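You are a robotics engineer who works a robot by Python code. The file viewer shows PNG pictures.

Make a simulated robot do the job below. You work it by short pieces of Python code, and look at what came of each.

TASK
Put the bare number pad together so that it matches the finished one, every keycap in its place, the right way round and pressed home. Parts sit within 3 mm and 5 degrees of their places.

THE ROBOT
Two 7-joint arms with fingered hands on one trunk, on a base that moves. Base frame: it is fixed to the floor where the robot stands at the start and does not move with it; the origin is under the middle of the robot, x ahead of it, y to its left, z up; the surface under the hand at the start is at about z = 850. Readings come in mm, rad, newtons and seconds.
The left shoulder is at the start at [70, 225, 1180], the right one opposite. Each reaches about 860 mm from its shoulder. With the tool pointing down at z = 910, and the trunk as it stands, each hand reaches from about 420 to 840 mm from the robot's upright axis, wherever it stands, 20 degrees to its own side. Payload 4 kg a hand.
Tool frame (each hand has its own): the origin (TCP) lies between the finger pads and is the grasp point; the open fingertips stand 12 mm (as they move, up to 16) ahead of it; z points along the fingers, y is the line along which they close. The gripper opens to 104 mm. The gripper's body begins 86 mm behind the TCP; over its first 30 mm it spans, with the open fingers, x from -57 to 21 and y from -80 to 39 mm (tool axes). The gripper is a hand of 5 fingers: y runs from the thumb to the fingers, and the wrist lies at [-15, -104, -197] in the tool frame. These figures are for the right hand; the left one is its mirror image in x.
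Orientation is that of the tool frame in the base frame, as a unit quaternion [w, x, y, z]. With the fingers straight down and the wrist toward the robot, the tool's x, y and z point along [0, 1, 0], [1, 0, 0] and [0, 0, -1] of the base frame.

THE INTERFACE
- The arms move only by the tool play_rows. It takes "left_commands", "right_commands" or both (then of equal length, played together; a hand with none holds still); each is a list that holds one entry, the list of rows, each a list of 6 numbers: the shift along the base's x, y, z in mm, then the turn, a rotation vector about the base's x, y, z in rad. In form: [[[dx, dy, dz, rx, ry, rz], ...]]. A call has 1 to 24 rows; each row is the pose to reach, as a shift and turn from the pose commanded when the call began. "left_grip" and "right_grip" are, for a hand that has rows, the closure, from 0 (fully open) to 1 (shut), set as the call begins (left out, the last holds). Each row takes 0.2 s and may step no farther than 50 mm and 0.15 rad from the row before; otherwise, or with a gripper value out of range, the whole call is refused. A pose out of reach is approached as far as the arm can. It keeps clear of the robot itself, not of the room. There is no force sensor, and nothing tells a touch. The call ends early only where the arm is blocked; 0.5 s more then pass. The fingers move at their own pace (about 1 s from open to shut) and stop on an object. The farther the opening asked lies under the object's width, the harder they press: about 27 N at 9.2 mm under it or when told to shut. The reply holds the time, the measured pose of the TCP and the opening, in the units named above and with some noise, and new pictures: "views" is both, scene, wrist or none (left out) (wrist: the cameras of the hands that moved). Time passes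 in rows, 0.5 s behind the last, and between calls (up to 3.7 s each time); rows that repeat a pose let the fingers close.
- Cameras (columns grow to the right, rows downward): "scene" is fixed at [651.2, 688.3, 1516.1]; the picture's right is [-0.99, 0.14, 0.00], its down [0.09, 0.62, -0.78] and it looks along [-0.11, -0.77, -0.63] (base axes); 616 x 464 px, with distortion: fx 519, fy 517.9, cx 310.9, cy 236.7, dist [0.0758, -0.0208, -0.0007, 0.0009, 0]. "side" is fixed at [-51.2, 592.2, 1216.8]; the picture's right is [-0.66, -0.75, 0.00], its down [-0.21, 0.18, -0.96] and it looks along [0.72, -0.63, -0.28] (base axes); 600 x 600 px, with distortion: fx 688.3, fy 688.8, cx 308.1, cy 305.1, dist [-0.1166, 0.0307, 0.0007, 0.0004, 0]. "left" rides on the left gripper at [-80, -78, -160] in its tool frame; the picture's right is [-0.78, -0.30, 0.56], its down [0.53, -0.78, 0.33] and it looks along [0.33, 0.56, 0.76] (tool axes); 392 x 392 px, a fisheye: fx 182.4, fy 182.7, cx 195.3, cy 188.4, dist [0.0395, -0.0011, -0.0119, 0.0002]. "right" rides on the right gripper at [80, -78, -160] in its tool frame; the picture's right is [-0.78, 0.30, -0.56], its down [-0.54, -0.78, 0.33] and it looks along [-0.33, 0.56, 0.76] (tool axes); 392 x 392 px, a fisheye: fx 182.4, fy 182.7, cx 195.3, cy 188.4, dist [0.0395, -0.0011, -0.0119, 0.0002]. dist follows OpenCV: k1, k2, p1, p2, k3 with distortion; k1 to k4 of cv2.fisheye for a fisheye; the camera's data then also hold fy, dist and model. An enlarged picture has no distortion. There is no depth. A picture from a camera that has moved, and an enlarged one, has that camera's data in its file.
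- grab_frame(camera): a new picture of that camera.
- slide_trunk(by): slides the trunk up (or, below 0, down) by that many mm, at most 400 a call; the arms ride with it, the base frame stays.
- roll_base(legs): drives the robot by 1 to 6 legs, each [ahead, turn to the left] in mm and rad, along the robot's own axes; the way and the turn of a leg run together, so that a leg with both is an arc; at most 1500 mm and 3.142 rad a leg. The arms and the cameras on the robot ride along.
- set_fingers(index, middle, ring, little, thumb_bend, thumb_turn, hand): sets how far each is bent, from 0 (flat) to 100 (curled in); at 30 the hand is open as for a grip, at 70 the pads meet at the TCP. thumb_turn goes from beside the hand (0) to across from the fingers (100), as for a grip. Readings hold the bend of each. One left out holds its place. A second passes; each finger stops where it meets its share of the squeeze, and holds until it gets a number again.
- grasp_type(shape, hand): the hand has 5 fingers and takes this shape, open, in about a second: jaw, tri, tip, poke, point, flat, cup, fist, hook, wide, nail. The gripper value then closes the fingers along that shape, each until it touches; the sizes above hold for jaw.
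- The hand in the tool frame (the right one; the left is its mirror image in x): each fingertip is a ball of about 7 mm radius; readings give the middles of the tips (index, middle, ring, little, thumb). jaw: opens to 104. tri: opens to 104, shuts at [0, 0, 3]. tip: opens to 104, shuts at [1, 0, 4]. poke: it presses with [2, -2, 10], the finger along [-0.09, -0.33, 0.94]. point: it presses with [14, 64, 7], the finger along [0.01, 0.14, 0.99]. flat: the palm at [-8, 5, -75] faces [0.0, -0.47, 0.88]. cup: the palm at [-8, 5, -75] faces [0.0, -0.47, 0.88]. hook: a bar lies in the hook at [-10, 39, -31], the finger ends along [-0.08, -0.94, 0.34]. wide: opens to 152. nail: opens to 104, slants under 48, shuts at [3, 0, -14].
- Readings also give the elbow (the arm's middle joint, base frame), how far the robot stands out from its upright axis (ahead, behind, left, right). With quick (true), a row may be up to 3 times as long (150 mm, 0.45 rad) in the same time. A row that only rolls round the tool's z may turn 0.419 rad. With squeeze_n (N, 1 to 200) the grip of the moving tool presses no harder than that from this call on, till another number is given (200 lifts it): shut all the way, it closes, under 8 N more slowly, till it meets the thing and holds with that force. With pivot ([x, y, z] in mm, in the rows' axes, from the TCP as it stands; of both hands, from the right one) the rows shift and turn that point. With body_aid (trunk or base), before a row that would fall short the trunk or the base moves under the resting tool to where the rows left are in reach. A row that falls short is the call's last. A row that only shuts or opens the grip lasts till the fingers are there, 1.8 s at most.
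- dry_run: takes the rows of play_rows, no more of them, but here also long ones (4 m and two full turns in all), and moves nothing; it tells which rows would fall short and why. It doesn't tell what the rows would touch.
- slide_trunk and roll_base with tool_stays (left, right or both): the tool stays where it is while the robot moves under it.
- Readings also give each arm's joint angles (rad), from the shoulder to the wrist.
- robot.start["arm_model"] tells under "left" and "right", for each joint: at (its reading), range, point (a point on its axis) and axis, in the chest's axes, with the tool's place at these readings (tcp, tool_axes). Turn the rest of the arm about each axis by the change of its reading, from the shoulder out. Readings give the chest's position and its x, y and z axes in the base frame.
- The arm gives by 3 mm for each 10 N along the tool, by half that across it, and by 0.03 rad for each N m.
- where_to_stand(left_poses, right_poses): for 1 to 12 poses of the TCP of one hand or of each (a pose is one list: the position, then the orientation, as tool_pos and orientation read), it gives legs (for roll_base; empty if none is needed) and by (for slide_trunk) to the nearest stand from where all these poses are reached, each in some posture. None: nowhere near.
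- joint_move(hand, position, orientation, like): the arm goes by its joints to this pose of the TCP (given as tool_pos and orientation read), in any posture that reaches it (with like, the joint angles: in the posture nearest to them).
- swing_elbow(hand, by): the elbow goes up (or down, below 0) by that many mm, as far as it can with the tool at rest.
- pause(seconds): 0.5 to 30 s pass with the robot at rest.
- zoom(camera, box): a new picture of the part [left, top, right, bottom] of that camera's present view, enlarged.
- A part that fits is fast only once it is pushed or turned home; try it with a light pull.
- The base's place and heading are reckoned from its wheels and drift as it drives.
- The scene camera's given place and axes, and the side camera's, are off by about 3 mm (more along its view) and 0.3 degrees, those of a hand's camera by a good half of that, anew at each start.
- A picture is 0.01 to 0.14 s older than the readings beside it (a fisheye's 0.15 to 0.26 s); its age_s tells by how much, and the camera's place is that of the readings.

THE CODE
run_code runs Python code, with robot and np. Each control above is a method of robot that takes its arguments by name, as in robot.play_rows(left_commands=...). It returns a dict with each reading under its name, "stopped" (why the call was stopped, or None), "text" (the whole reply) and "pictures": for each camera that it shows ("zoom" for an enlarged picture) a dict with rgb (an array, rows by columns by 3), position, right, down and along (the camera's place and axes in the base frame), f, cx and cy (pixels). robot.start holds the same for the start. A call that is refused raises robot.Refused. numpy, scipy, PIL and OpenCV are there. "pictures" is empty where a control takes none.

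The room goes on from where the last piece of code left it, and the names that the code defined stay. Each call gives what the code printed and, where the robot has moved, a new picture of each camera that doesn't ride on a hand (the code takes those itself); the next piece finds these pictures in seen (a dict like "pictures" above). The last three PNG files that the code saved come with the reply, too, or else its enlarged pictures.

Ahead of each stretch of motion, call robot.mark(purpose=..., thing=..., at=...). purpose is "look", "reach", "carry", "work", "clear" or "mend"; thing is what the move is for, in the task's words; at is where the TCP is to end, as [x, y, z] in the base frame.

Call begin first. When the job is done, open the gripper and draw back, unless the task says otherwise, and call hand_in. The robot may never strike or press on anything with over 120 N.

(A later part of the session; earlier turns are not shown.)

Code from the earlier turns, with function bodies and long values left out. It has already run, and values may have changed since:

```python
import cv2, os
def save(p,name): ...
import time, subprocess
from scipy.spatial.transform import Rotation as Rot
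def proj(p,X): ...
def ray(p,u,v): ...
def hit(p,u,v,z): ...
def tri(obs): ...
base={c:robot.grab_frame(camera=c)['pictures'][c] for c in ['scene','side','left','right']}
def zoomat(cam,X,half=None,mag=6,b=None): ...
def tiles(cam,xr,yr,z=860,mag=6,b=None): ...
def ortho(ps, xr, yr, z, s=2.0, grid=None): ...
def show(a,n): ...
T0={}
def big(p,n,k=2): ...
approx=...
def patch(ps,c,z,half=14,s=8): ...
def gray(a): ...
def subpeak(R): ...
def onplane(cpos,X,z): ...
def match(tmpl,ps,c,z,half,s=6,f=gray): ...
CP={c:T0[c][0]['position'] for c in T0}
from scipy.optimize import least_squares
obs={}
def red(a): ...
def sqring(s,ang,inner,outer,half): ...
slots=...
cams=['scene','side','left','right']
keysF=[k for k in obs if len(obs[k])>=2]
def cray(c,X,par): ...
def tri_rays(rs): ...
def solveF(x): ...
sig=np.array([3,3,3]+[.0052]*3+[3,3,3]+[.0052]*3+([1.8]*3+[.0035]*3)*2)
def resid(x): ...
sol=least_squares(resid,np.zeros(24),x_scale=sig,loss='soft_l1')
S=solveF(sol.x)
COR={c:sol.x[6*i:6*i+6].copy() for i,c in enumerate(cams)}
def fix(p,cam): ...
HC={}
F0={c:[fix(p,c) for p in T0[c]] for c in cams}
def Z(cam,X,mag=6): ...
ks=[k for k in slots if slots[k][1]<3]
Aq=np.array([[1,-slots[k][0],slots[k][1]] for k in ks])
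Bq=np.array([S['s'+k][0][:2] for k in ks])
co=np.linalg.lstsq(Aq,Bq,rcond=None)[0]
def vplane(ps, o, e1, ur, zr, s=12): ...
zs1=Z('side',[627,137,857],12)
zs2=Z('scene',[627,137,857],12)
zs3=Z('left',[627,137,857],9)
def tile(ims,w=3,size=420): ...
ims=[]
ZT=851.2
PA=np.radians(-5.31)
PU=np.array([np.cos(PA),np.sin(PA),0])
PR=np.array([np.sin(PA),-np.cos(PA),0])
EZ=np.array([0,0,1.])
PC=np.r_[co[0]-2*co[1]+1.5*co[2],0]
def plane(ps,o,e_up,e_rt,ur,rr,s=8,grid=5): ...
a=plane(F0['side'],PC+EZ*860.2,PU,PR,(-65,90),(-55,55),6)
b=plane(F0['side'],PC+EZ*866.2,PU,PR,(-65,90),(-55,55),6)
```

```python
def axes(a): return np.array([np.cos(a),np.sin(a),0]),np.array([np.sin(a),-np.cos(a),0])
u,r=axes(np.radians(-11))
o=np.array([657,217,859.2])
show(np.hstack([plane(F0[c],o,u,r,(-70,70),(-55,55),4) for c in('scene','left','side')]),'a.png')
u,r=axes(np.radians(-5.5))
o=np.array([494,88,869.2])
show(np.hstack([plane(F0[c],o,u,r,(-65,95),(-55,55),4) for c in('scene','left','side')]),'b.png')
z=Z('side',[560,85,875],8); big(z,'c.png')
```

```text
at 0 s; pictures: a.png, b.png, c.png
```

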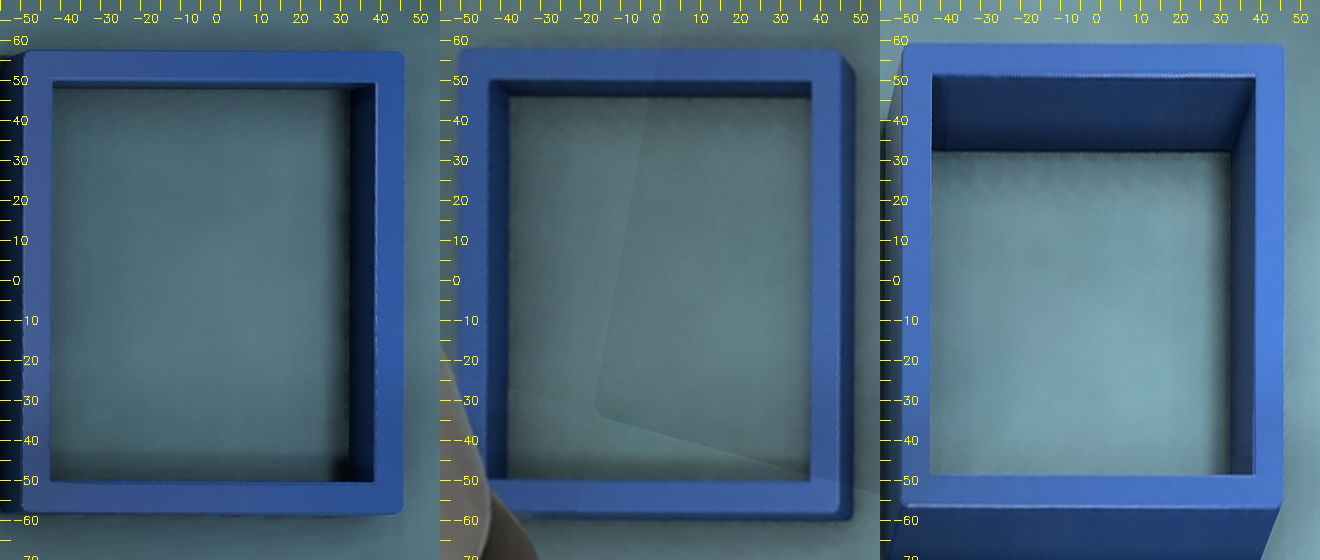

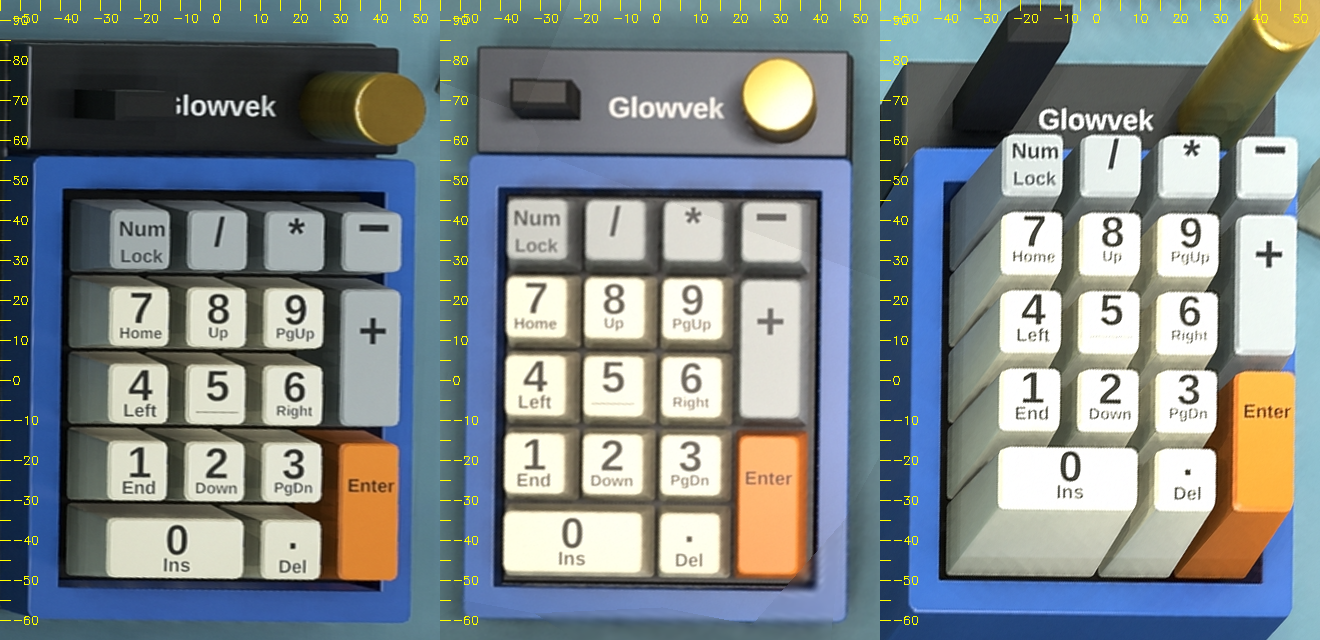

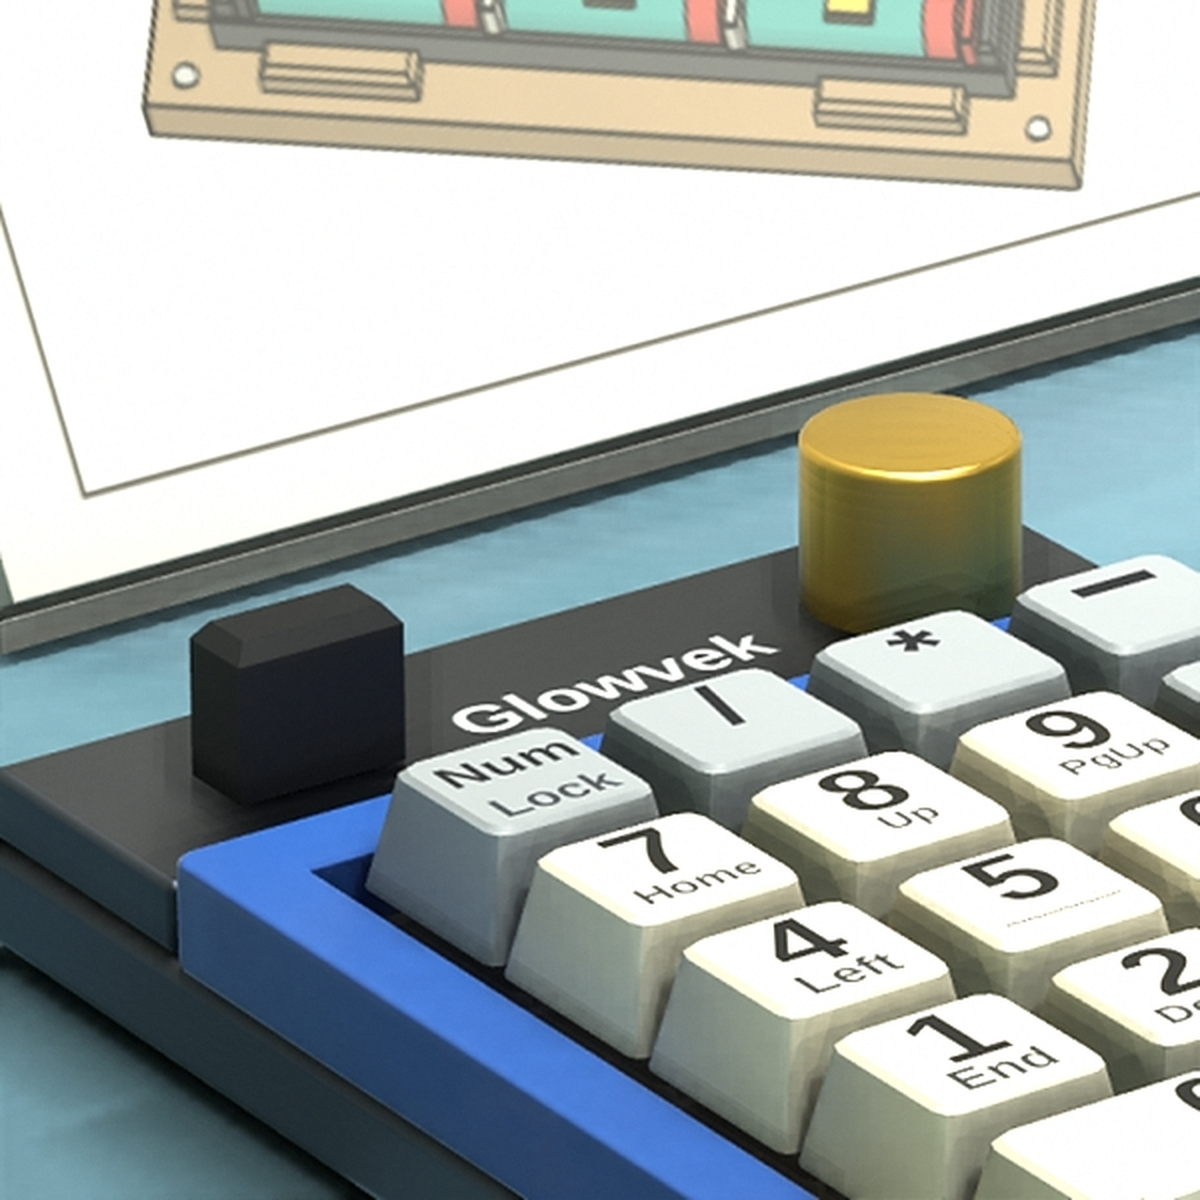

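```python
R0=Rot.from_matrix(np.array([[0,1,0],[1,0,0],[0,0,-1]]).T)
def RZ(deg): return Rot.from_euler('z',deg,degrees=True)
def toolR(yaw,tx=0,ty=0): return RZ(yaw)*R0*Rot.from_euler('x',tx,degrees=True)*Rot.from_euler('y',ty,degrees=True)
def q2R(q): return Rot.from_quat([q[1],q[2],q[3],q[0]])
def R2q(R): q=R.as_quat(); return [q[3],q[0],q[1],q[2]]
st=robot.start
for hand in('left','right'):
    p=np.array(st[hand+'_tool_pos'])
    for sgn in(1,-1):
        d=np.array([471,-78,900])-p
        rows=[[*d,0,0,0]]+[[*d,0,0,sgn*np.radians(a)] for a in range(15,181,15)]
        r=robot.dry_run(**{hand+'_commands':[rows]}); print(hand,sgn,r['text'][:700]); 
print(r.keys())
```

```text
left 1 left hand would fall short: row 8, 9, 10, 11, 12, 13 (row 8: the arm would meet the robot's body; short by 2.0 mm and 0.122 rad; another posture of the arm reaches the last pose; with body_aid the robot looks for a place from which the rows are in reach)
left fingertips at the last pose, as now bent (base frame): [[413.0, -72.0, 897.0], [412.0, -89.0, 896.0], [411.0, -106.0, 900.0], [414.0, -121.0, 919.0], [530.0, -78.0, 898.0]]
left -1 every row is in reach
left fingertips at the last pose, as now bent (base frame): [[413.0, -72.0, 897.0], [412.0, -89.0, 896.0], [411.0, -106.0, 900.0], [414.0, -121.0, 919.0], [530.0, -78.0, 898.0]]
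right 1 right hand would fall short: row 6, 7, 8, 9, 10, 11, 12, 13 (row 6: joint 7 at its end (1 is at the shoulder); short by 1.0 mm and 0.157 rad; another posture of the arm reaches the last pose; with body_aid the robot looks for a place from which the rows are in reach)
right fingertips at the last pose, as now bent (base frame): [[413.0, -84.0, 898.0], [412.0, -67.0, 897.0], [412.0, -50.0, 901.0], [414.0, -35.0, 920.0], [530.0, -78.0, 899.0]]
right -1 every row is in reach
right fingertips at the last pose, as now bent (base frame): [[413.0, -84.0, 898.0], [412.0, -67.0, 897.0], [412.0, -50.0, 901.0], [414.0, -35.0, 920.0], [530.0, -78.0, 899.0]]
dict_keys(['stopped', 'text', 'every row is in reach', 'right fingertips at the last pose, as now bent (base frame)', 'pictures'])
at 0 s; pictures: scene, side
```

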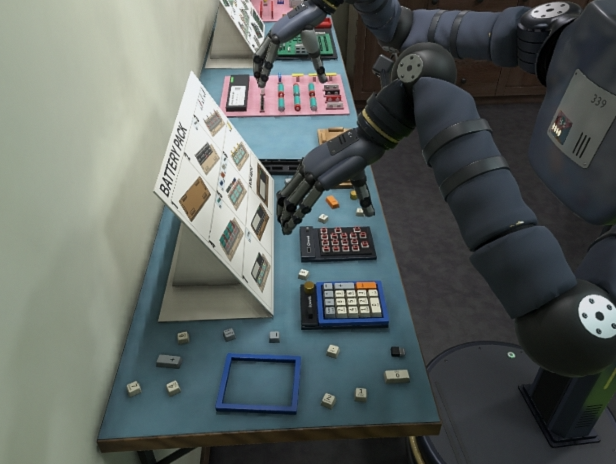

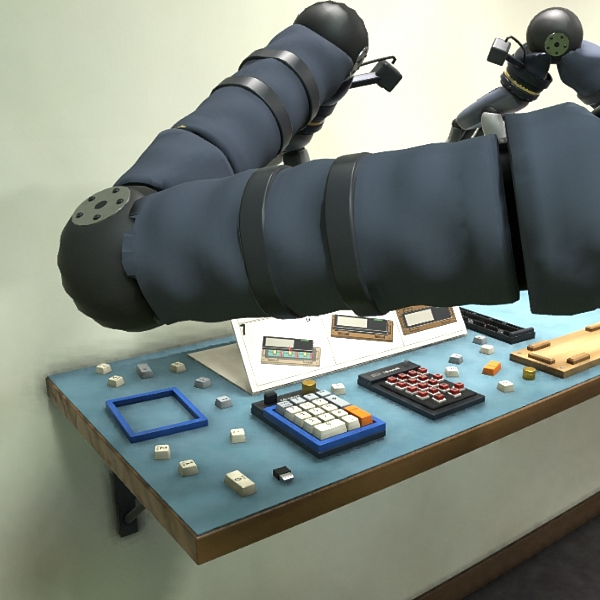

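```python
def undist_ray(p,u,v):
    f=lambda a: proj(p,p['position']+100*(p['along']*np.cos(np.hypot(*a))+np.sinc(np.hypot(*a)/np.pi)*(a[0]*p['right']+a[1]*p['down'])))-[u,v]
    a=least_squares(f,[0.01,0.01]).x; d=p['along']*np.cos(np.hypot(*a))+np.sinc(np.hypot(*a)/np.pi)*(a[0]*p['right']+a[1]*p['down']); return p['position'],d/np.linalg.norm(d)
B={c:fix(base[c],c) for c in cams}
print('sign top L',tri_rays([undist_ray(B['scene'],153,190),undist_ray(B['left'],414/2.5,208/2.5),undist_ray(B['right'],221/2.5,46/2.5)]))
print('sign top R',tri_rays([undist_ray(B['scene'],192,71),undist_ray(B['right'],633/2.5,379/2.5)]))
print('sign bot L',tri_rays([undist_ray(B['scene'],274,316),undist_ray(B['left'],630/2.5,501/2.5),undist_ray(B['right'],76/2.5,338/2.5)]))
for uv in[(97,441),(440,423),(200,120)]:
    o,d=undist_ray(B['scene'],*uv); print(uv,o+d*(ZT-o[2])/d[2])
# finished pad frame
u,r=axes(np.radians(-5.5)); o=np.array([494,88,879.14])
show(plane(F0['scene'],o,u,r,(-55,55),(-45,45),11),'a.png')
```

```text
sign top L (array([ 776.21678338,   75.70704814, 1115.65296018]), [array([-0.56157011, -0.30615017,  0.29425478]), array([0.0381331 , 0.01914327, 0.10096049]), array([-0.24568438,  0.50161326,  0.33588551])])
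sign top R (array([ 735.33269284, -341.32544954, 1114.39157982]), [array([-0.45224336, -0.09534464,  0.15009574]), array([0.26297378, 0.40688202, 0.03788399])])
sign bot L (array([626.8670111 ,  89.63817027, 856.01287301]), [array([ 1.47690238,  1.60205507, -1.51103839]), array([-1.43121105, -0.59644977, -0.68441051]), array([ 0.80466857, -1.52517435, -0.68636323])])
(97, 441) [879.77390402 274.57370463 851.2       ]
(440, 423) [413.04675261 317.51637303 851.2       ]
(200, 120) [ 760.4706822  -665.24657391  851.2       ]
at 0 s; pictures: a.png
```

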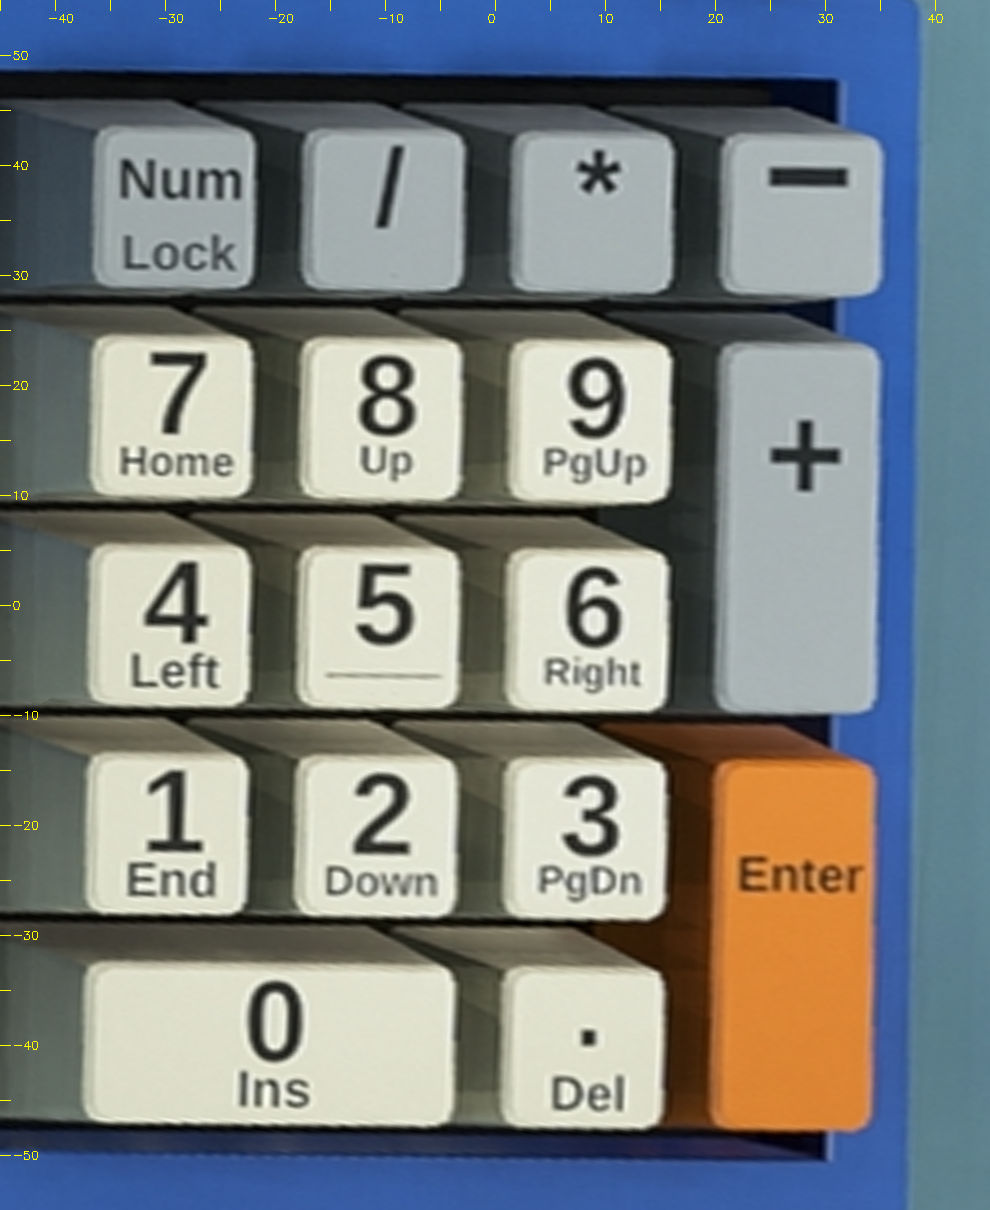

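```python
from scipy.ndimage import map_coordinates, gaussian_filter
FA=np.radians(-6.17); FU,FR=axes(FA); FC=o+u*(-2.05)+r*(-10.14)+FR*9.5
def slotpos(k,C=None,U=None,Rr=None):
    i,j=slots[k]; 
    if C is None: C,U,Rr=PC,PU,PR
    return C+U*19*(2-i)+Rr*19*(j-1.5)
HALF={k:(0,0) for k in slots}; HALF['+']=HALF['Enter']=(9.5,0); HALF['0']=(0,9.5)   # extra half length along up, right
TS=8
TPL={}
for k in slots:
    hu,hr=6.3+HALF[k][0],6.2+HALF[k][1]
    n1,n2=int(2*hu*TS),int(2*hr*TS); hu,hr=n1/TS/2,n2/TS/2
    g=gray(plane(F0['scene'],slotpos(k,FC,FU,FR),FU,FR,(-hu,hu+1e-6),(-hr,hr+1e-6),TS,0))
    us=hu-(np.arange(g.shape[0])+.5)/TS; rs=-hr+(np.arange(g.shape[1])+.5)/TS
    U,Rr=np.meshgrid(us,rs,indexing='ij'); TPL[k]=(g,np.stack([U,-Rr,0*U],-1))   # cap frame: x up, y left, z up; origin top centre
def besttile(ps,X):
    if isinstance(ps,dict): return ps
    def mg(p):
        H,W=p['rgb'].shape[:2]; a,b=proj(p,X); return min(a,W-a,b,H-b)
    return max(ps,key=mg)
def capR(x): return Rot.from_rotvec([x[4],x[5],0])*Rot.from_euler('z',x[3])
def fitcap(k,pics,x0,free=(0,1,3),blurs=(6,3,1.5),masks=None):
    g,P=TPL[k]; x=np.array(list(x0)+[0]*(6-len(x0)),float); free=list(free)
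    G=[gray(besttile(p,x[:3])['rgb']) for p in pics]; pics=[besttile(p,x[:3]) for p in pics]
    def nrm(a,b): a=gaussian_filter(a,b,mode='nearest')[::2,::2]; a=a-a.mean(); return (a/(np.linalg.norm(a)+1e-6)).ravel()
    for b in blurs:
        t=nrm(g,b)
        def res(y):
            xx=x.copy(); xx[free]=y; W=capR(xx).apply(P.reshape(-1,3)).reshape(P.shape)+xx[:3]; out=[]
            for p,im in zip(pics,G):
                uv=proj(p,W); out.append(nrm(map_coordinates(im,[uv[...,1],uv[...,0]],order=1,mode='nearest'),b)-t)
            return np.concatenate(out)
        sc=np.array([1,1,1,.1,.1,.1])[free]
        s=least_squares(lambda d:res(x[free]+d*sc),np.zeros(len(free)),jac=lambda d:np.stack([(res(x[free]+(d+e*.05)*sc)-res(x[free]+(d-e*.05)*sc))/.1 for e in np.eye(len(free))],1),max_nfev=15)
        x[free]=x[free]+s.x*sc
    rr=s.fun.reshape(len(pics),-1)
    return x,(1-(rr**2).sum(1)/2).round(2)
def capwire(k,x):
    hu,hr=HALF[k]; R=capR(x); L=[]
    def rect(w,z): return np.array([[w+hu,w+hr,z],[w+hu,-w-hr,z],[-w-hu,-w-hr,z],[-w-hu,w+hr,z]])
    a=R.apply(rect(7.2,0))+x[:3]; b=R.apply(rect(9,-10))+x[:3]
    for i in range(4): L+=[(a[i],a[(i+1)%4]),(b[i],b[(i+1)%4]),(a[i],b[i])]
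    return L
def crop(p,X,half,L=(),size=400,col=(255,0,255)):
    p=besttile(p,X); d=np.linalg.norm(X-p['position']); al=(X-p['position'])/d
    rt=np.cross(al,EZ); rt/=np.linalg.norm(rt); upv=np.cross(rt,al); s=size/(2*half)
    im=plane(p,X,upv,rt,(-half,half+1e-6),(-half,half+1e-6),s,0)
    q=dict(position=p['position'],along=al,right=rt,down=-upv,f=s*d,cx=half*s-.5,cy=half*s-.5)
    for a,b in L:
        A,Bb=proj(q,a),proj(q,b); cv2.line(im,tuple((A*16).astype(int).tolist()),tuple((Bb*16).astype(int).tolist()),col,1,cv2.LINE_AA,4)
    return im
yaw0={'7':200,'4':20,'+':167,'6':3,'Num':105,'-':176,'2':-125,'1':-103,'0':88,'Del':-120,'5':-28,'9':-135,'/':195,'Enter':105,'3':75,'8':3,'*':92}
CAP={}
use={k:['scene','side','left'] for k in slots}
for k in('4','2','1'): use[k]=['scene','side']
for k in('8','*','3','Enter'): use[k]=['side','right']
use['/']=['side','right','left']; use['9']=['scene','side','right','left']
for k in slots:
    c=S[k][0] if k in S else np.array([466.6,-216.5,861.2])
    best=None
    shifts=[0] if sum(HALF[k])==0 or k=='0' else [-6]
    for sh in shifts:
        a=np.radians(yaw0[k]); c2=c[:2]+sh*np.array([np.cos(a),np.sin(a)])
        if k in('-','/','*'): c2=c2-1.0*np.array([np.cos(a),np.sin(a)])
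        x,m=fitcap(k,[F0[c_] for c_ in use[k]],[c2[0],c2[1],861.2,a],blurs=(12,6,3,1.5))
    CAP[k]=x; print(k,x[:3].round(2),round(np.degrees(x[3]),1),m)
show(tile([crop(F0[use[k][0]] if use[k][0]=='scene' else F0['right'],CAP[k][:3]-[0,0,4],15+sum(HALF[k]),capwire(k,CAP[k])) for k in slots],6,220),'a.png')
show(tile([crop(F0['side'],CAP[k][:3]-[0,0,4],15+sum(HALF[k]),capwire(k,CAP[k])) for k in slots],6,220),'b.png')
```

```text
Num [700.49 120.66 861.2 ] 106.6 [0.98 0.95 0.87]
/ [ 526.52 -214.39  861.2 ] 196.0 [0.97 0.97 0.97]
* [ 553.98 -314.89  861.2 ] 92.1 [0.94 0.94]
- [628.17 136.04 861.2 ] 174.1 [0.99 0.99 0.97]
7 [840.65 201.52 861.2 ] 201.9 [0.99 0.98 0.92]
8 [ 519.17 -283.9   861.2 ] 4.6 [0.93 0.96]
9 [ 497.62 -166.23  861.2 ] -131.2 [0.99 0.94 0.96 0.97]
+ [793.2  159.89 861.2 ] 164.5 [0.97 0.97 0.94]
4 [784.15 209.88 861.2 ] 21.9 [1.   0.99]
5 [561.59  -2.55 861.2 ] -29.7 [0.99 0.98 0.99]
6 [774.26 116.27 861.2 ] 7.5 [0.99 0.98 0.97]
1 [513.44 261.24 861.2 ] -104.3 [0.99 0.99]
2 [561.83 264.33 861.2 ] -123.4 [0.99 0.99]
3 [ 415.52 -177.34  861.2 ] 71.6 [0.97 0.96]
Enter [ 467.92 -222.42  861.2 ] 105.7 [0.91 0.86]
0 [452.47 237.85 861.2 ] 85.8 [0.98 0.97 0.95]
Del [539.51 177.85 861.2 ] -118.6 [0.99 0.99 0.97]
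at 0 s; pictures: a.png, b.png
```

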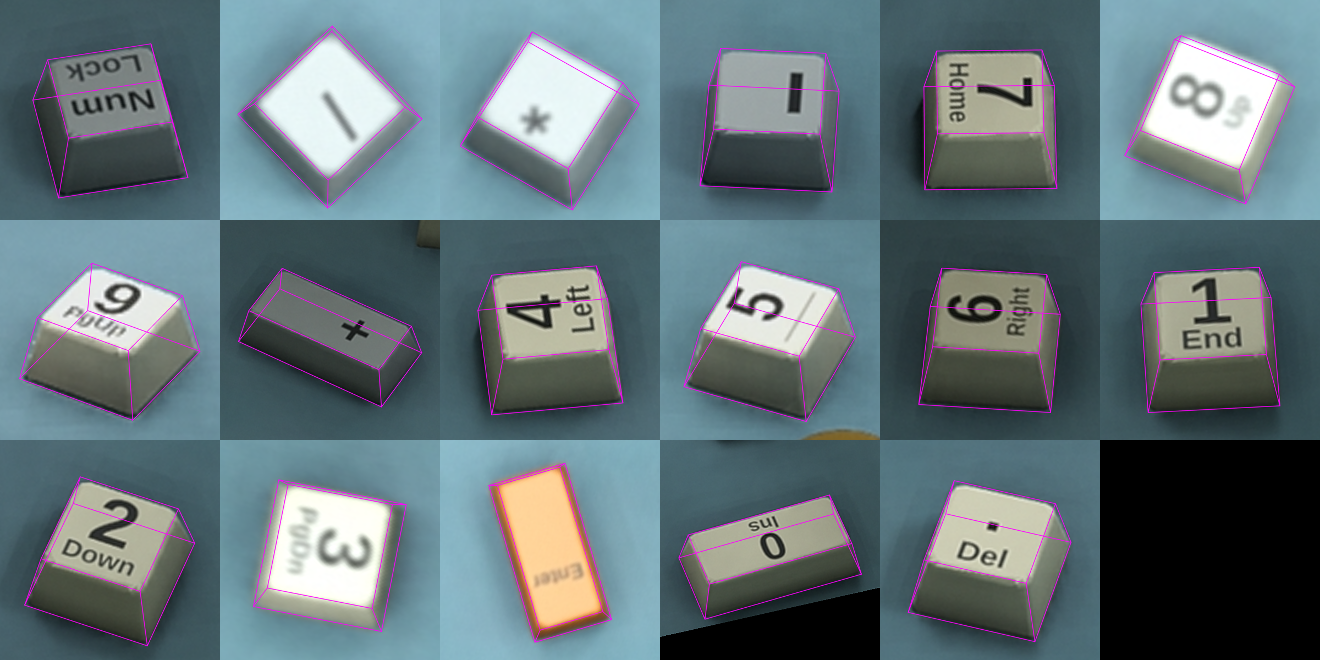

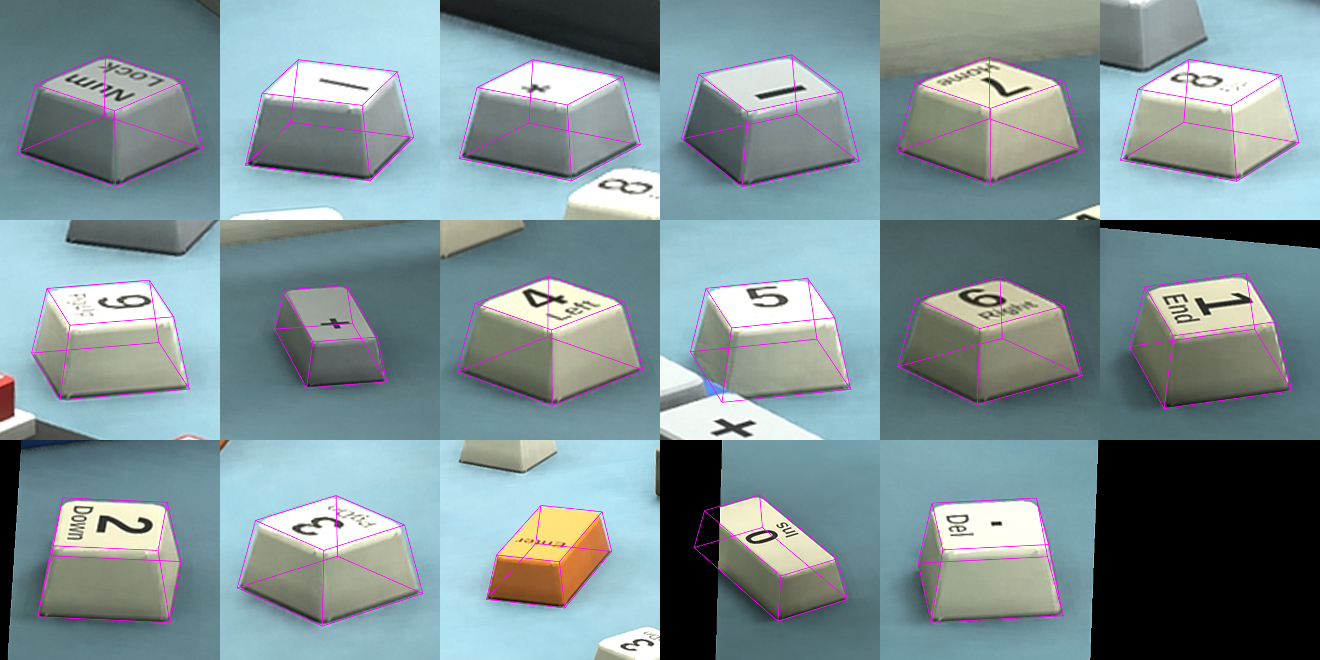

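```python
robot.mark(purpose='reach',thing='keycap',at=[545,-263,1117])
r=robot.grasp_type(shape='tip',hand='right'); print(r['text']); st=r
Xh=np.array(r['right_tool_pos'])
big(Z('scene',Xh+[0,0,50],3),'a.png')
z=Z('right',Xh+[0,0,10],1.6); big(z,'b.png',3)
big(Z('side',Xh+[0,0,50],3),'c.png')
```

```text
t: 0.9
left_tool_pos: [541.4, 117.7, 1081.3]
left_orientation: [0.0, 0.707, 0.707, -0.001]
left_grip_width: 103.5
left_shape: jaw
left_bend: [30.0, 30.0, 30.0, 30.0, 30.0, 97.0]
left_fingertips: [[-6.4, 57.7, 2.7], [11.3, 58.9, 3.9], [27.9, 59.8, -0.3], [42.7, 57.1, -19.2], [-0.2, -59.1, 2.4]]
left_joint angles: [1.328, 0.565, -0.949, 1.955, 0.902, -1.848, 1.056]
left_elbow: [351.0, 387.1, 1121.0]
right_tool_pos: [545.3, -263.5, 1117.5]
right_orientation: [0.001, 0.707, 0.707, 0.0]
right_grip_width: 103.5
right_shape: tip
right_bend: [31.0, 90.0, 92.0, 92.0, 30.0, 97.0]
right_fingertips: [[1.2, 57.9, 2.8], [-8.9, -3.8, -41.9], [-26.0, -8.2, -50.3], [-36.1, -10.8, -54.3], [-0.1, -58.5, 2.1]]
right_joint angles: [1.274, 0.888, -0.724, 1.929, -2.072, 1.773, -2.398]
right_elbow: [284.7, -472.2, 1131.3]
trunk travel left (down, up): [-675.0, 265.0]
robot x, y, heading: [0.5, 1.8, 0.002]
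stands out: [618.0, 270.0, 464.0, 554.0]
chest position: [0.3, 0.8, 1178.7]
chest axes: [[1.0, 0.0, -0.0001], [0.0, 1.0, 0.0001], [0.0001, -0.0001, 1.0]]
at 1 s; pictures: scene, side, a.png, b.png, c.png
```

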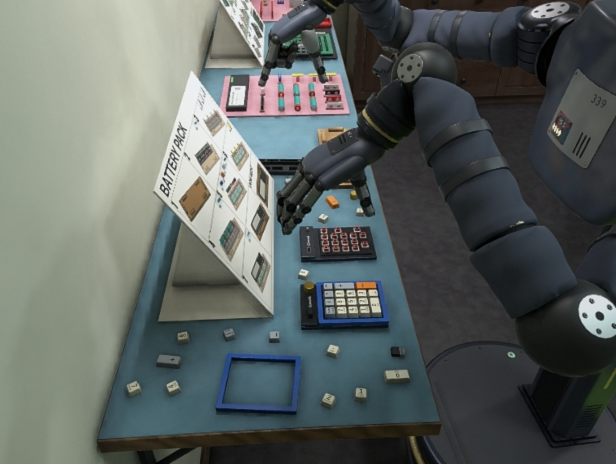

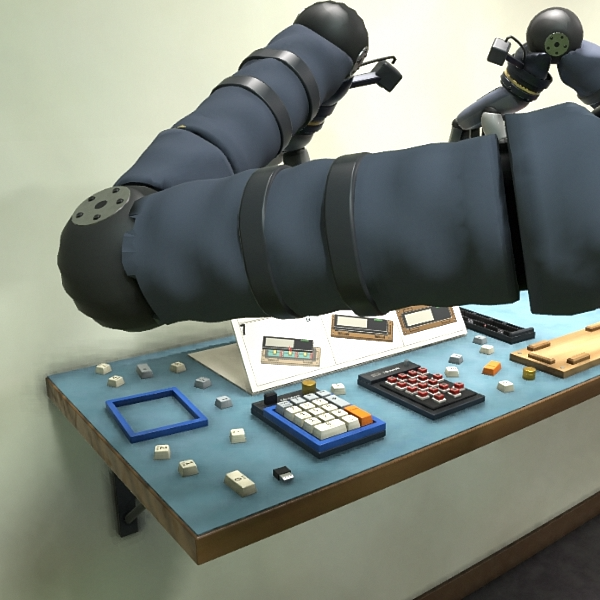

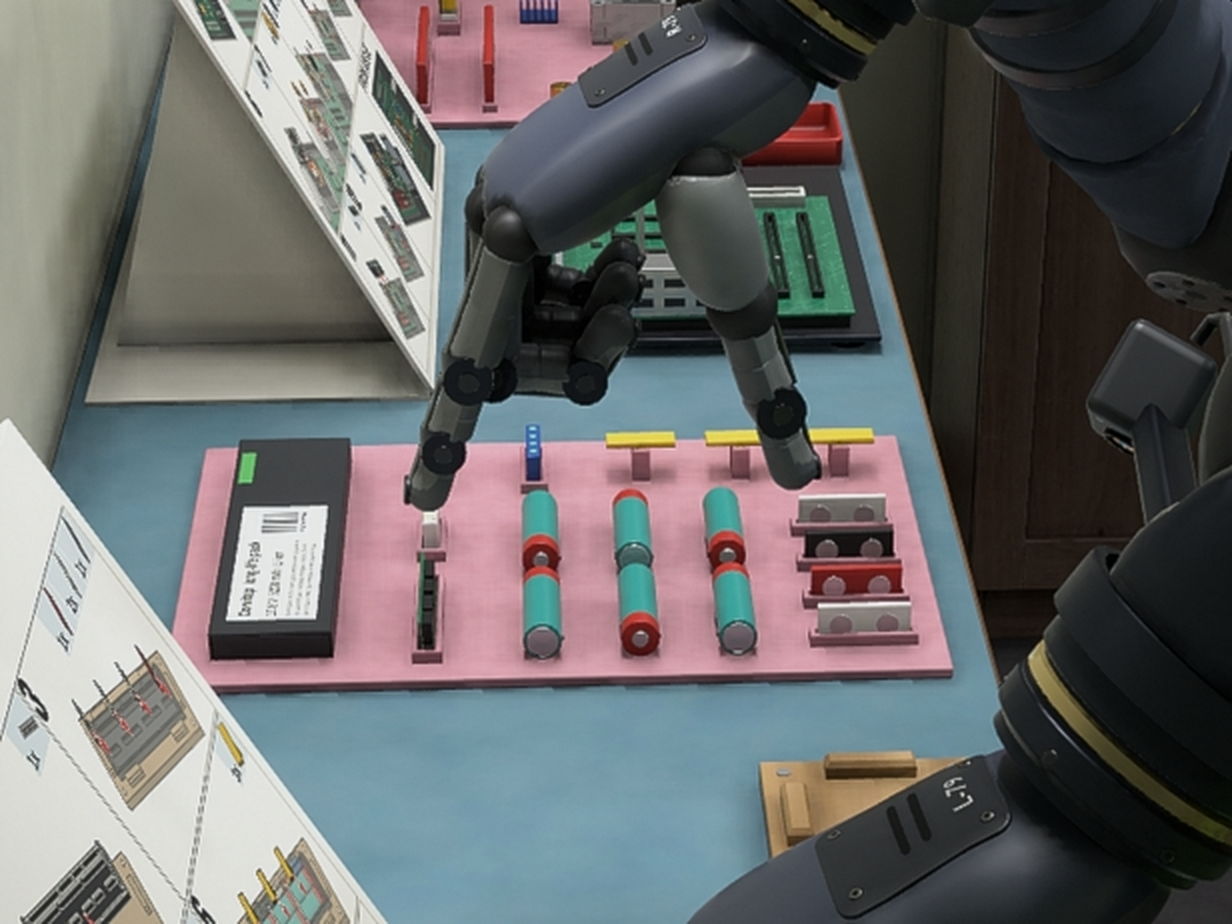

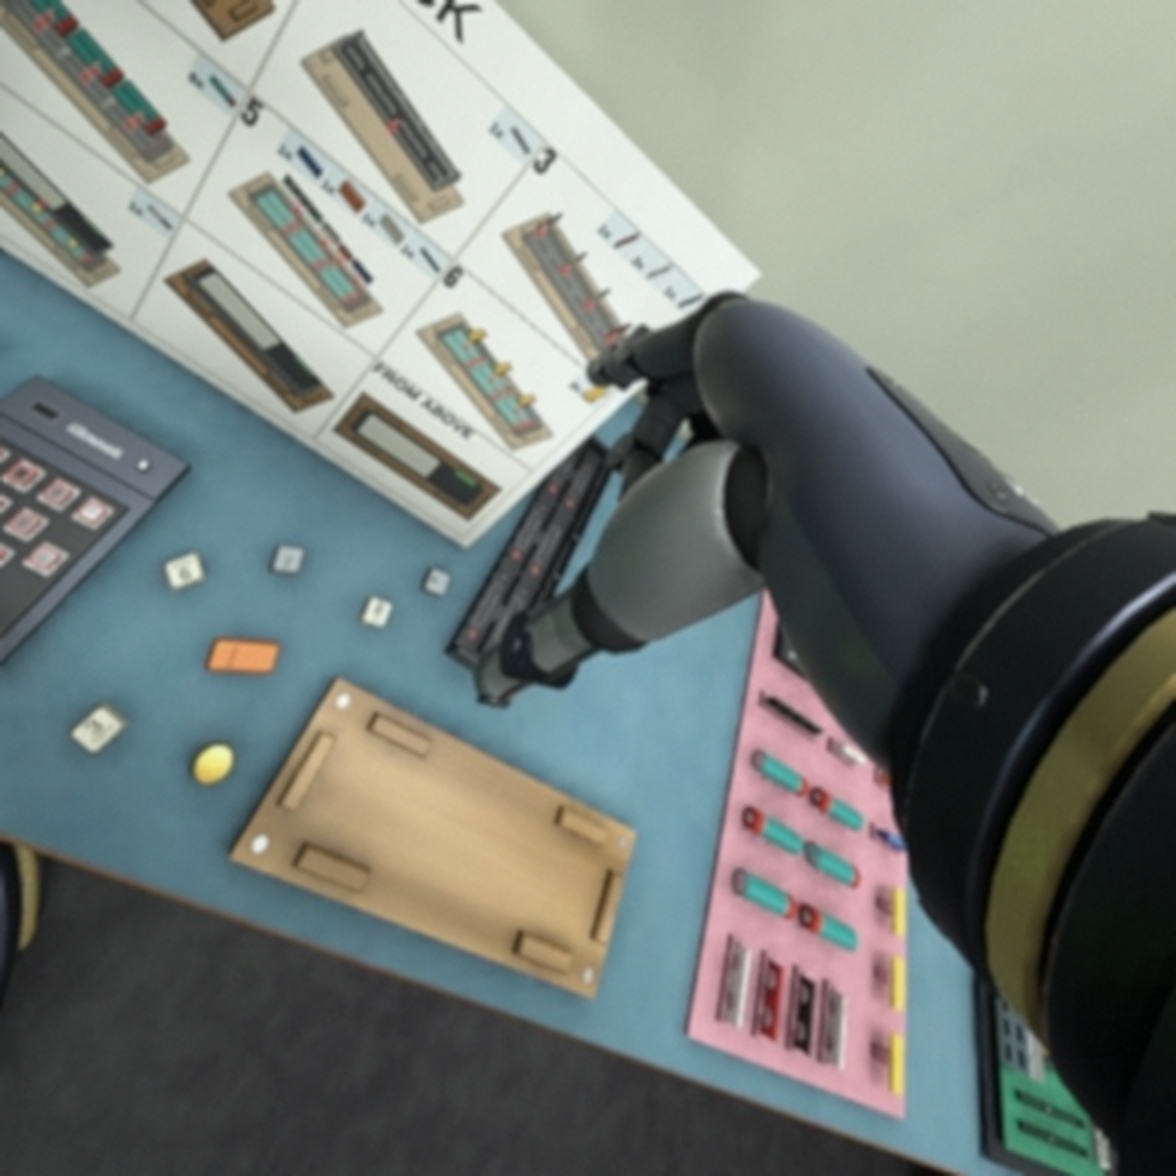

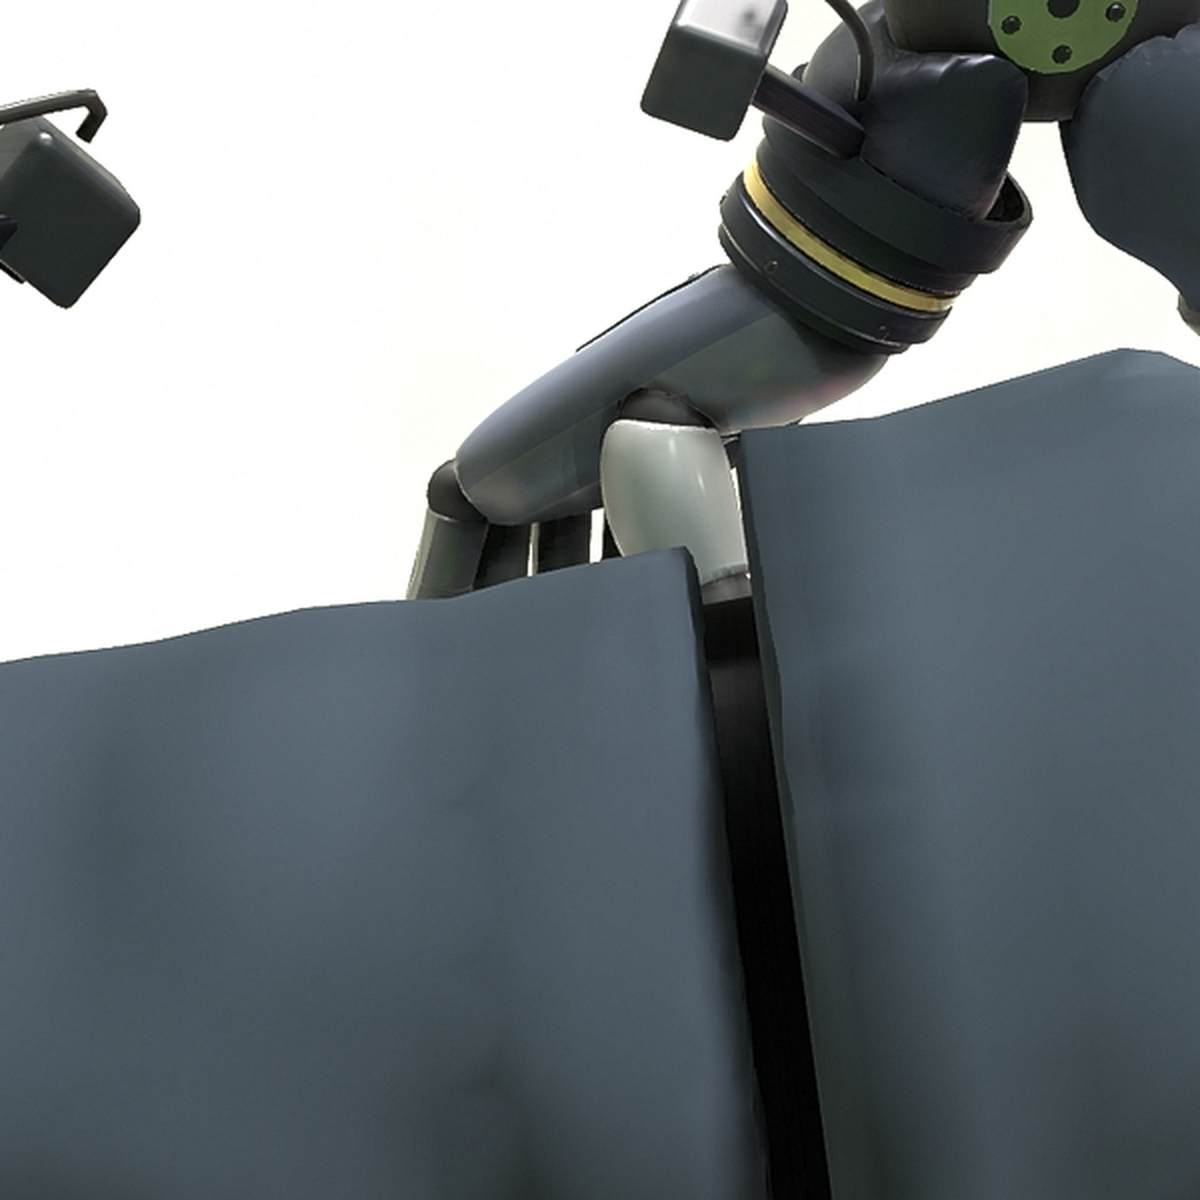

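```python
def pose(h,s=None):
    s=s or st; return np.array(s[h+'_tool_pos'],float),q2R(s[h+'_orientation'])
def tips(h,s=None):
    s=s or st; p,R=pose(h,s); return R.apply(np.array(s[h+'_fingertips']))+p
def circ(X,r,p,n=24):
    al=X-p['position']; al=al/np.linalg.norm(al); a=np.cross(al,EZ); a/=np.linalg.norm(a); b=np.cross(al,a)
    P=[X+r*(a*np.cos(t)+b*np.sin(t)) for t in np.linspace(0,2*np.pi,n+1)]; return list(zip(P[:-1],P[1:]))
ims=[]
for h in('right','left'):
    for i in(0,4):
        X=tips(h)[i]
        for c in('scene',h,'left' if h=='right' else 'right'):
            try:
                p=Z(c,X,8 if c=='scene' else 5); ims.append(crop(p,X,20,circ(X,7,p)))
            except Exception as e: print(e); ims.append(np.zeros((400,400,3),np.uint8))
show(tile(ims,3,330),'a.png')
```

```text
at 1 s; pictures: a.png
```

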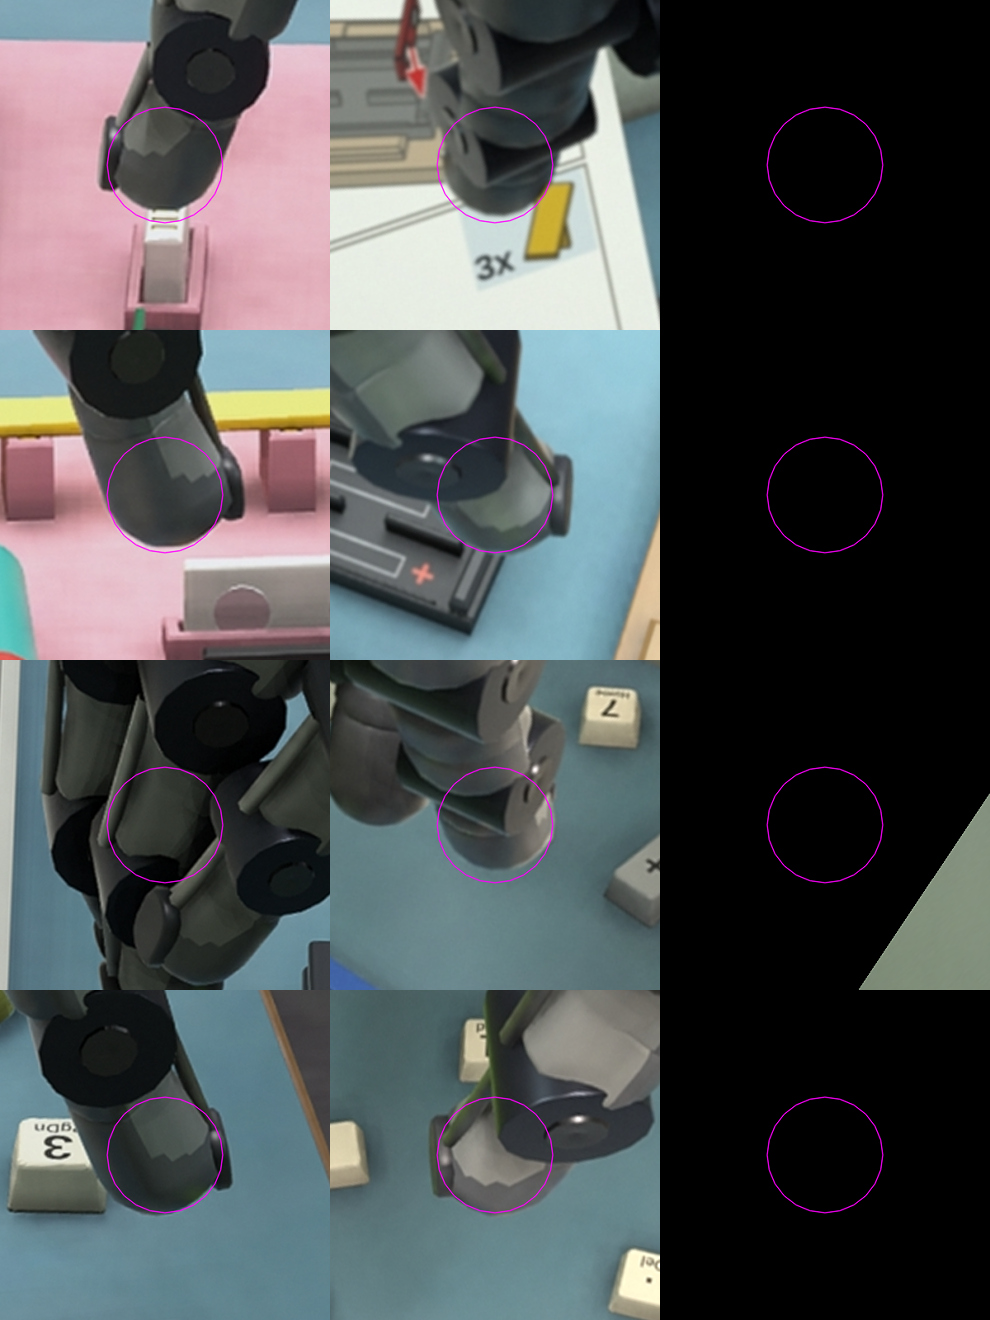

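```python
AM=robot.start['arm_model']
def rodr(a,t):
    K=np.array([[0,-a[2],a[1]],[a[2],0,-a[0]],[-a[1],a[0],0]]); return np.eye(3)+np.sin(t)*K+(1-np.cos(t))*K@K
MD={h:dict(q0=np.array(AM[h]['at']),P=np.array(AM[h]['point']),A=np.array([np.array(a)/np.linalg.norm(a) for a in AM[h]['axis']]),tcp=np.array(AM[h]['tcp']),R=np.array(AM[h]['tool_axes']).T,lim=np.array(AM[h]['range'])) for h in AM}
def fk(h,q):
    m=MD[h]; R=np.eye(3); t=np.zeros(3); P=[];A=[]
    for i in range(7):
        P.append(R@m['P'][i]+t); A.append(R@m['A'][i])
        Ri=rodr(m['A'][i],q[i]-m['q0'][i]); t=t+R@(m['P'][i]-Ri@m['P'][i]); R=R@Ri
    return R@m['tcp']+t,R@m['R'],np.array(P),np.array(A)
def ik(h,p,R,q,chest,it=60,qref=None,w=0.02):
    m=MD[h]; q=np.array(q,float); p=np.asarray(p)-chest; Rm=R.as_matrix(); lo,hi=m['lim'][:,0]+.03,m['lim'][:,1]-.03
    for _ in range(it):
        t,Rc,P,A=fk(h,q); e=np.r_[(p-t)/200,Rot.from_matrix(Rm@Rc.T).as_rotvec()]
        if np.abs(e).max()<1e-3: break
        J=np.vstack([np.cross(A,t-P).T/200,A.T]); W=np.ones(7)
        for _2 in range(2):
            Jw=J*W; dq=W*(Jw.T@np.linalg.solve(Jw@Jw.T+.003*np.eye(6),e))
            bad=((q<=lo)&(dq<0))|((q>=hi)&(dq>0))
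            if not bad.any(): break
            W[bad]=0
        q=np.clip(q+dq*min(1,.35/max(np.abs(dq).max(),1e-9)),lo,hi)
    return q,np.linalg.norm(e[:3])*200+np.linalg.norm(e[3:])*100,P+chest
HS=[(1,19,4,7),(3,26,-12,8),(8,34,-35,9),(13,30,-85,11),(10,33,-60,9),(-10,33,-30,9),(-28,30,-38,9),(-47,26,-48,9),(-9,8,-25,8),(-26,4,-33,8),(-42,0,-40,8),(-8,30,-88,11),(-28,28,-90,11),(-47,26,-92,11),(-47,26,-70,10),(5,-20,-118,18),(-40,-20,-118,18),(0,-20,3,8),(0,-27,-15,9),(0,-35,-50,12),(0,-35,-85,18),(-15,-65,-145,40),(-15,-104,-197,48),(85,-87,-172,26)]
HS=np.array(HS,float)
def handpts(h,p,R):
    P=HS[:,:3].copy()
    if h=='left': P[:,0]*=-1
    return R.apply(P)+p,HS[:,3]
SB=np.array([627,89.6,853.]); SE1=np.array([735.3-776.2,-341.3-75.7,0]); SW=np.linalg.norm(SE1); SE1/=SW; SE2=np.array([776.2,75.7,1115.6])-SB; SH=np.linalg.norm(SE2); SE2/=SH; SN=np.cross(SE1,SE2)
WU=axes(np.radians(-5.4))[0]; WP=np.array([878,274,0.])
def envclear(P,r):
    d=P-SB; a=np.clip(d@SE1,0,SW); b=np.clip(d@SE2,0,SH); ds=np.linalg.norm(d-a[:,None]*SE1-b[:,None]*SE2,axis=1)-r-4
    dw=(WP-P)@WU-r
    return ds.min(),dw.min()
def clear(h,p,R,J=None):
    P,r=handpts(h,p,R)
    if J is not None:
        f=np.linspace(0,1,8)[:,None]; P=np.vstack([P,J[3]*(1-f)+J[5]*f]); r=np.r_[r,[55]*8]
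    return envclear(P,r)
QN={h:np.array(st[h+'_joint angles']) for h in('left','right')}
CH=np.array(st['chest position'])
for k in slots:
    x=CAP[k]; ky=np.degrees(x[3]); h='left' if x[1]>-50 else 'right'; out=[]
    for n in range(-4,4):
        y=((ky+45)%90-45)+90*n
        if not -200<y<140: continue
        R=toolR(y); p=x[:3]+[0,0,3]; cs,cw=clear(h,p,R)
        need=None
        for dx in range(0,260,20):
            q=QN[h]
            for yy in np.linspace(0,y,5): q,e,J=ik(h,p,toolR(yy),q,CH+[dx,0,0])
            if e<1: need=dx;break
        py=[v for v in (y+np.degrees(PA)-ky+360*m for m in(-1,0,1)) if -215<v<145]
        out.append('%d->%s sign %d wall %d dx %s'%(y,'/'.join('%d'%v for v in py),cs,cw,need))
    print(k,h,' | '.join(out))
t=time.time(); print(robot.where_to_stand(left_poses=[[840,201,865]+R2q(toolR(-68))])['text'],time.time()-t)
```

```text
Num left -163->84 sign -12 wall 12 dx 120 | -73->-185 sign -1 wall 97 dx 0 | 16->-95 sign 6 wall 118 dx 0 | 106->-5 sign -36 wall 24 dx 60
/ right -163->-5 sign 24 wall 164 dx 0 | -73->84 sign 50 wall 230 dx 0 | 16->-185 sign 38 wall 251 dx 0 | 106->-95 sign 40 wall 204 dx 240
* right -177->84 sign -7 wall 117 dx 0 | -87->-185 sign 20 wall 168 dx 0 | 2->-95 sign 5 wall 224 dx 0 | 92->-5 sign 6 wall 190 dx 160
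- left -185->-5 sign -17 wall 83 dx 40 | -95->84 sign 3 wall 171 dx 0 | -5->-185 sign 24 wall 192 dx 0 | 84->-95 sign -9 wall 125 dx 0
7 left -158->-5 sign 130 wall -116 dx None | -68->84 sign 140 wall -34 dx 120 | 21->-185 sign 23 wall -13 dx 40 | 111->-95 sign 55 wall -111 dx 180
8 right -175->-185 sign 26 wall 156 dx 0 | -85->-95 sign 55 wall 210 dx 0 | 4->-5 sign 39 wall 259 dx 0 | 94->84 sign 39 wall 223 dx 160
9 right -131->-5 sign 46 wall 191 dx 0 | -41->84 sign 71 wall 294 dx 0 | 48->-185 sign 60 wall 272 dx 0 | 138->-95 sign 60 wall 196 dx None
+ left -195->-5 sign 57 wall -74 dx 220 | -105->84 sign 79 wall -7 dx 140 | -15->-185 sign 13 wall 28 dx 0 | 74->-95 sign -45 wall -20 dx 80
4 left -158->-185 sign 94 wall -59 dx 200 | -68->-95 sign 114 wall 22 dx 80 | 21->-5 sign -10 wall 43 dx 0 | 111->84 sign 11 wall -54 dx 120
5 left -119->-95 sign 28 wall 184 dx 0 | -29->-5 sign 26 wall 234 dx 0 | 60->84 sign 36 wall 221 dx 0
6 left -172->-185 sign 42 wall -64 dx 200 | -82->-95 sign 57 wall 25 dx 80 | 7->-5 sign -7 wall 44 dx 0 | 97->84 sign -22 wall -39 dx 120
1 left -194->-95 sign 129 wall 213 dx 0 | -104->-5 sign 151 wall 282 dx 0 | -14->84 sign 169 wall 317 dx 0 | 75->-185 sign 124 wall 265 dx 0
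2 left -123->-5 sign 130 wall 203 dx 0 | -33->84 sign 148 wall 257 dx 0 | 56->-185 sign 111 wall 253 dx 0
3 right -198->84 sign 120 wall 265 dx 0 | -108->-185 sign 132 wall 289 dx 0 | -18->-95 sign 143 wall 374 dx 0 | 71->-5 sign 132 wall 355 dx None
Enter right -164->84 sign 74 wall 221 dx 0 | -74->-185 sign 104 wall 287 dx 0 | 15->-95 sign 89 wall 309 dx 0 | 105->-5 sign 90 wall 262 dx 180
0 left -184->84 sign 159 wall 267 dx 0 | -94->-185 sign 172 wall 359 dx 0 | -4->-95 sign 189 wall 377 dx 0 | 85->-5 sign 154 wall 307 dx 0
Del left -118->-5 sign 78 wall 225 dx 0 | -28->84 sign 87 wall 274 dx 0 | 61->-185 sign 105 wall 258 dx 0
legs: [[300.0, 0.0]]
by: 0.0 0.4011874198913574
at 1 s; pictures: scene, side
```

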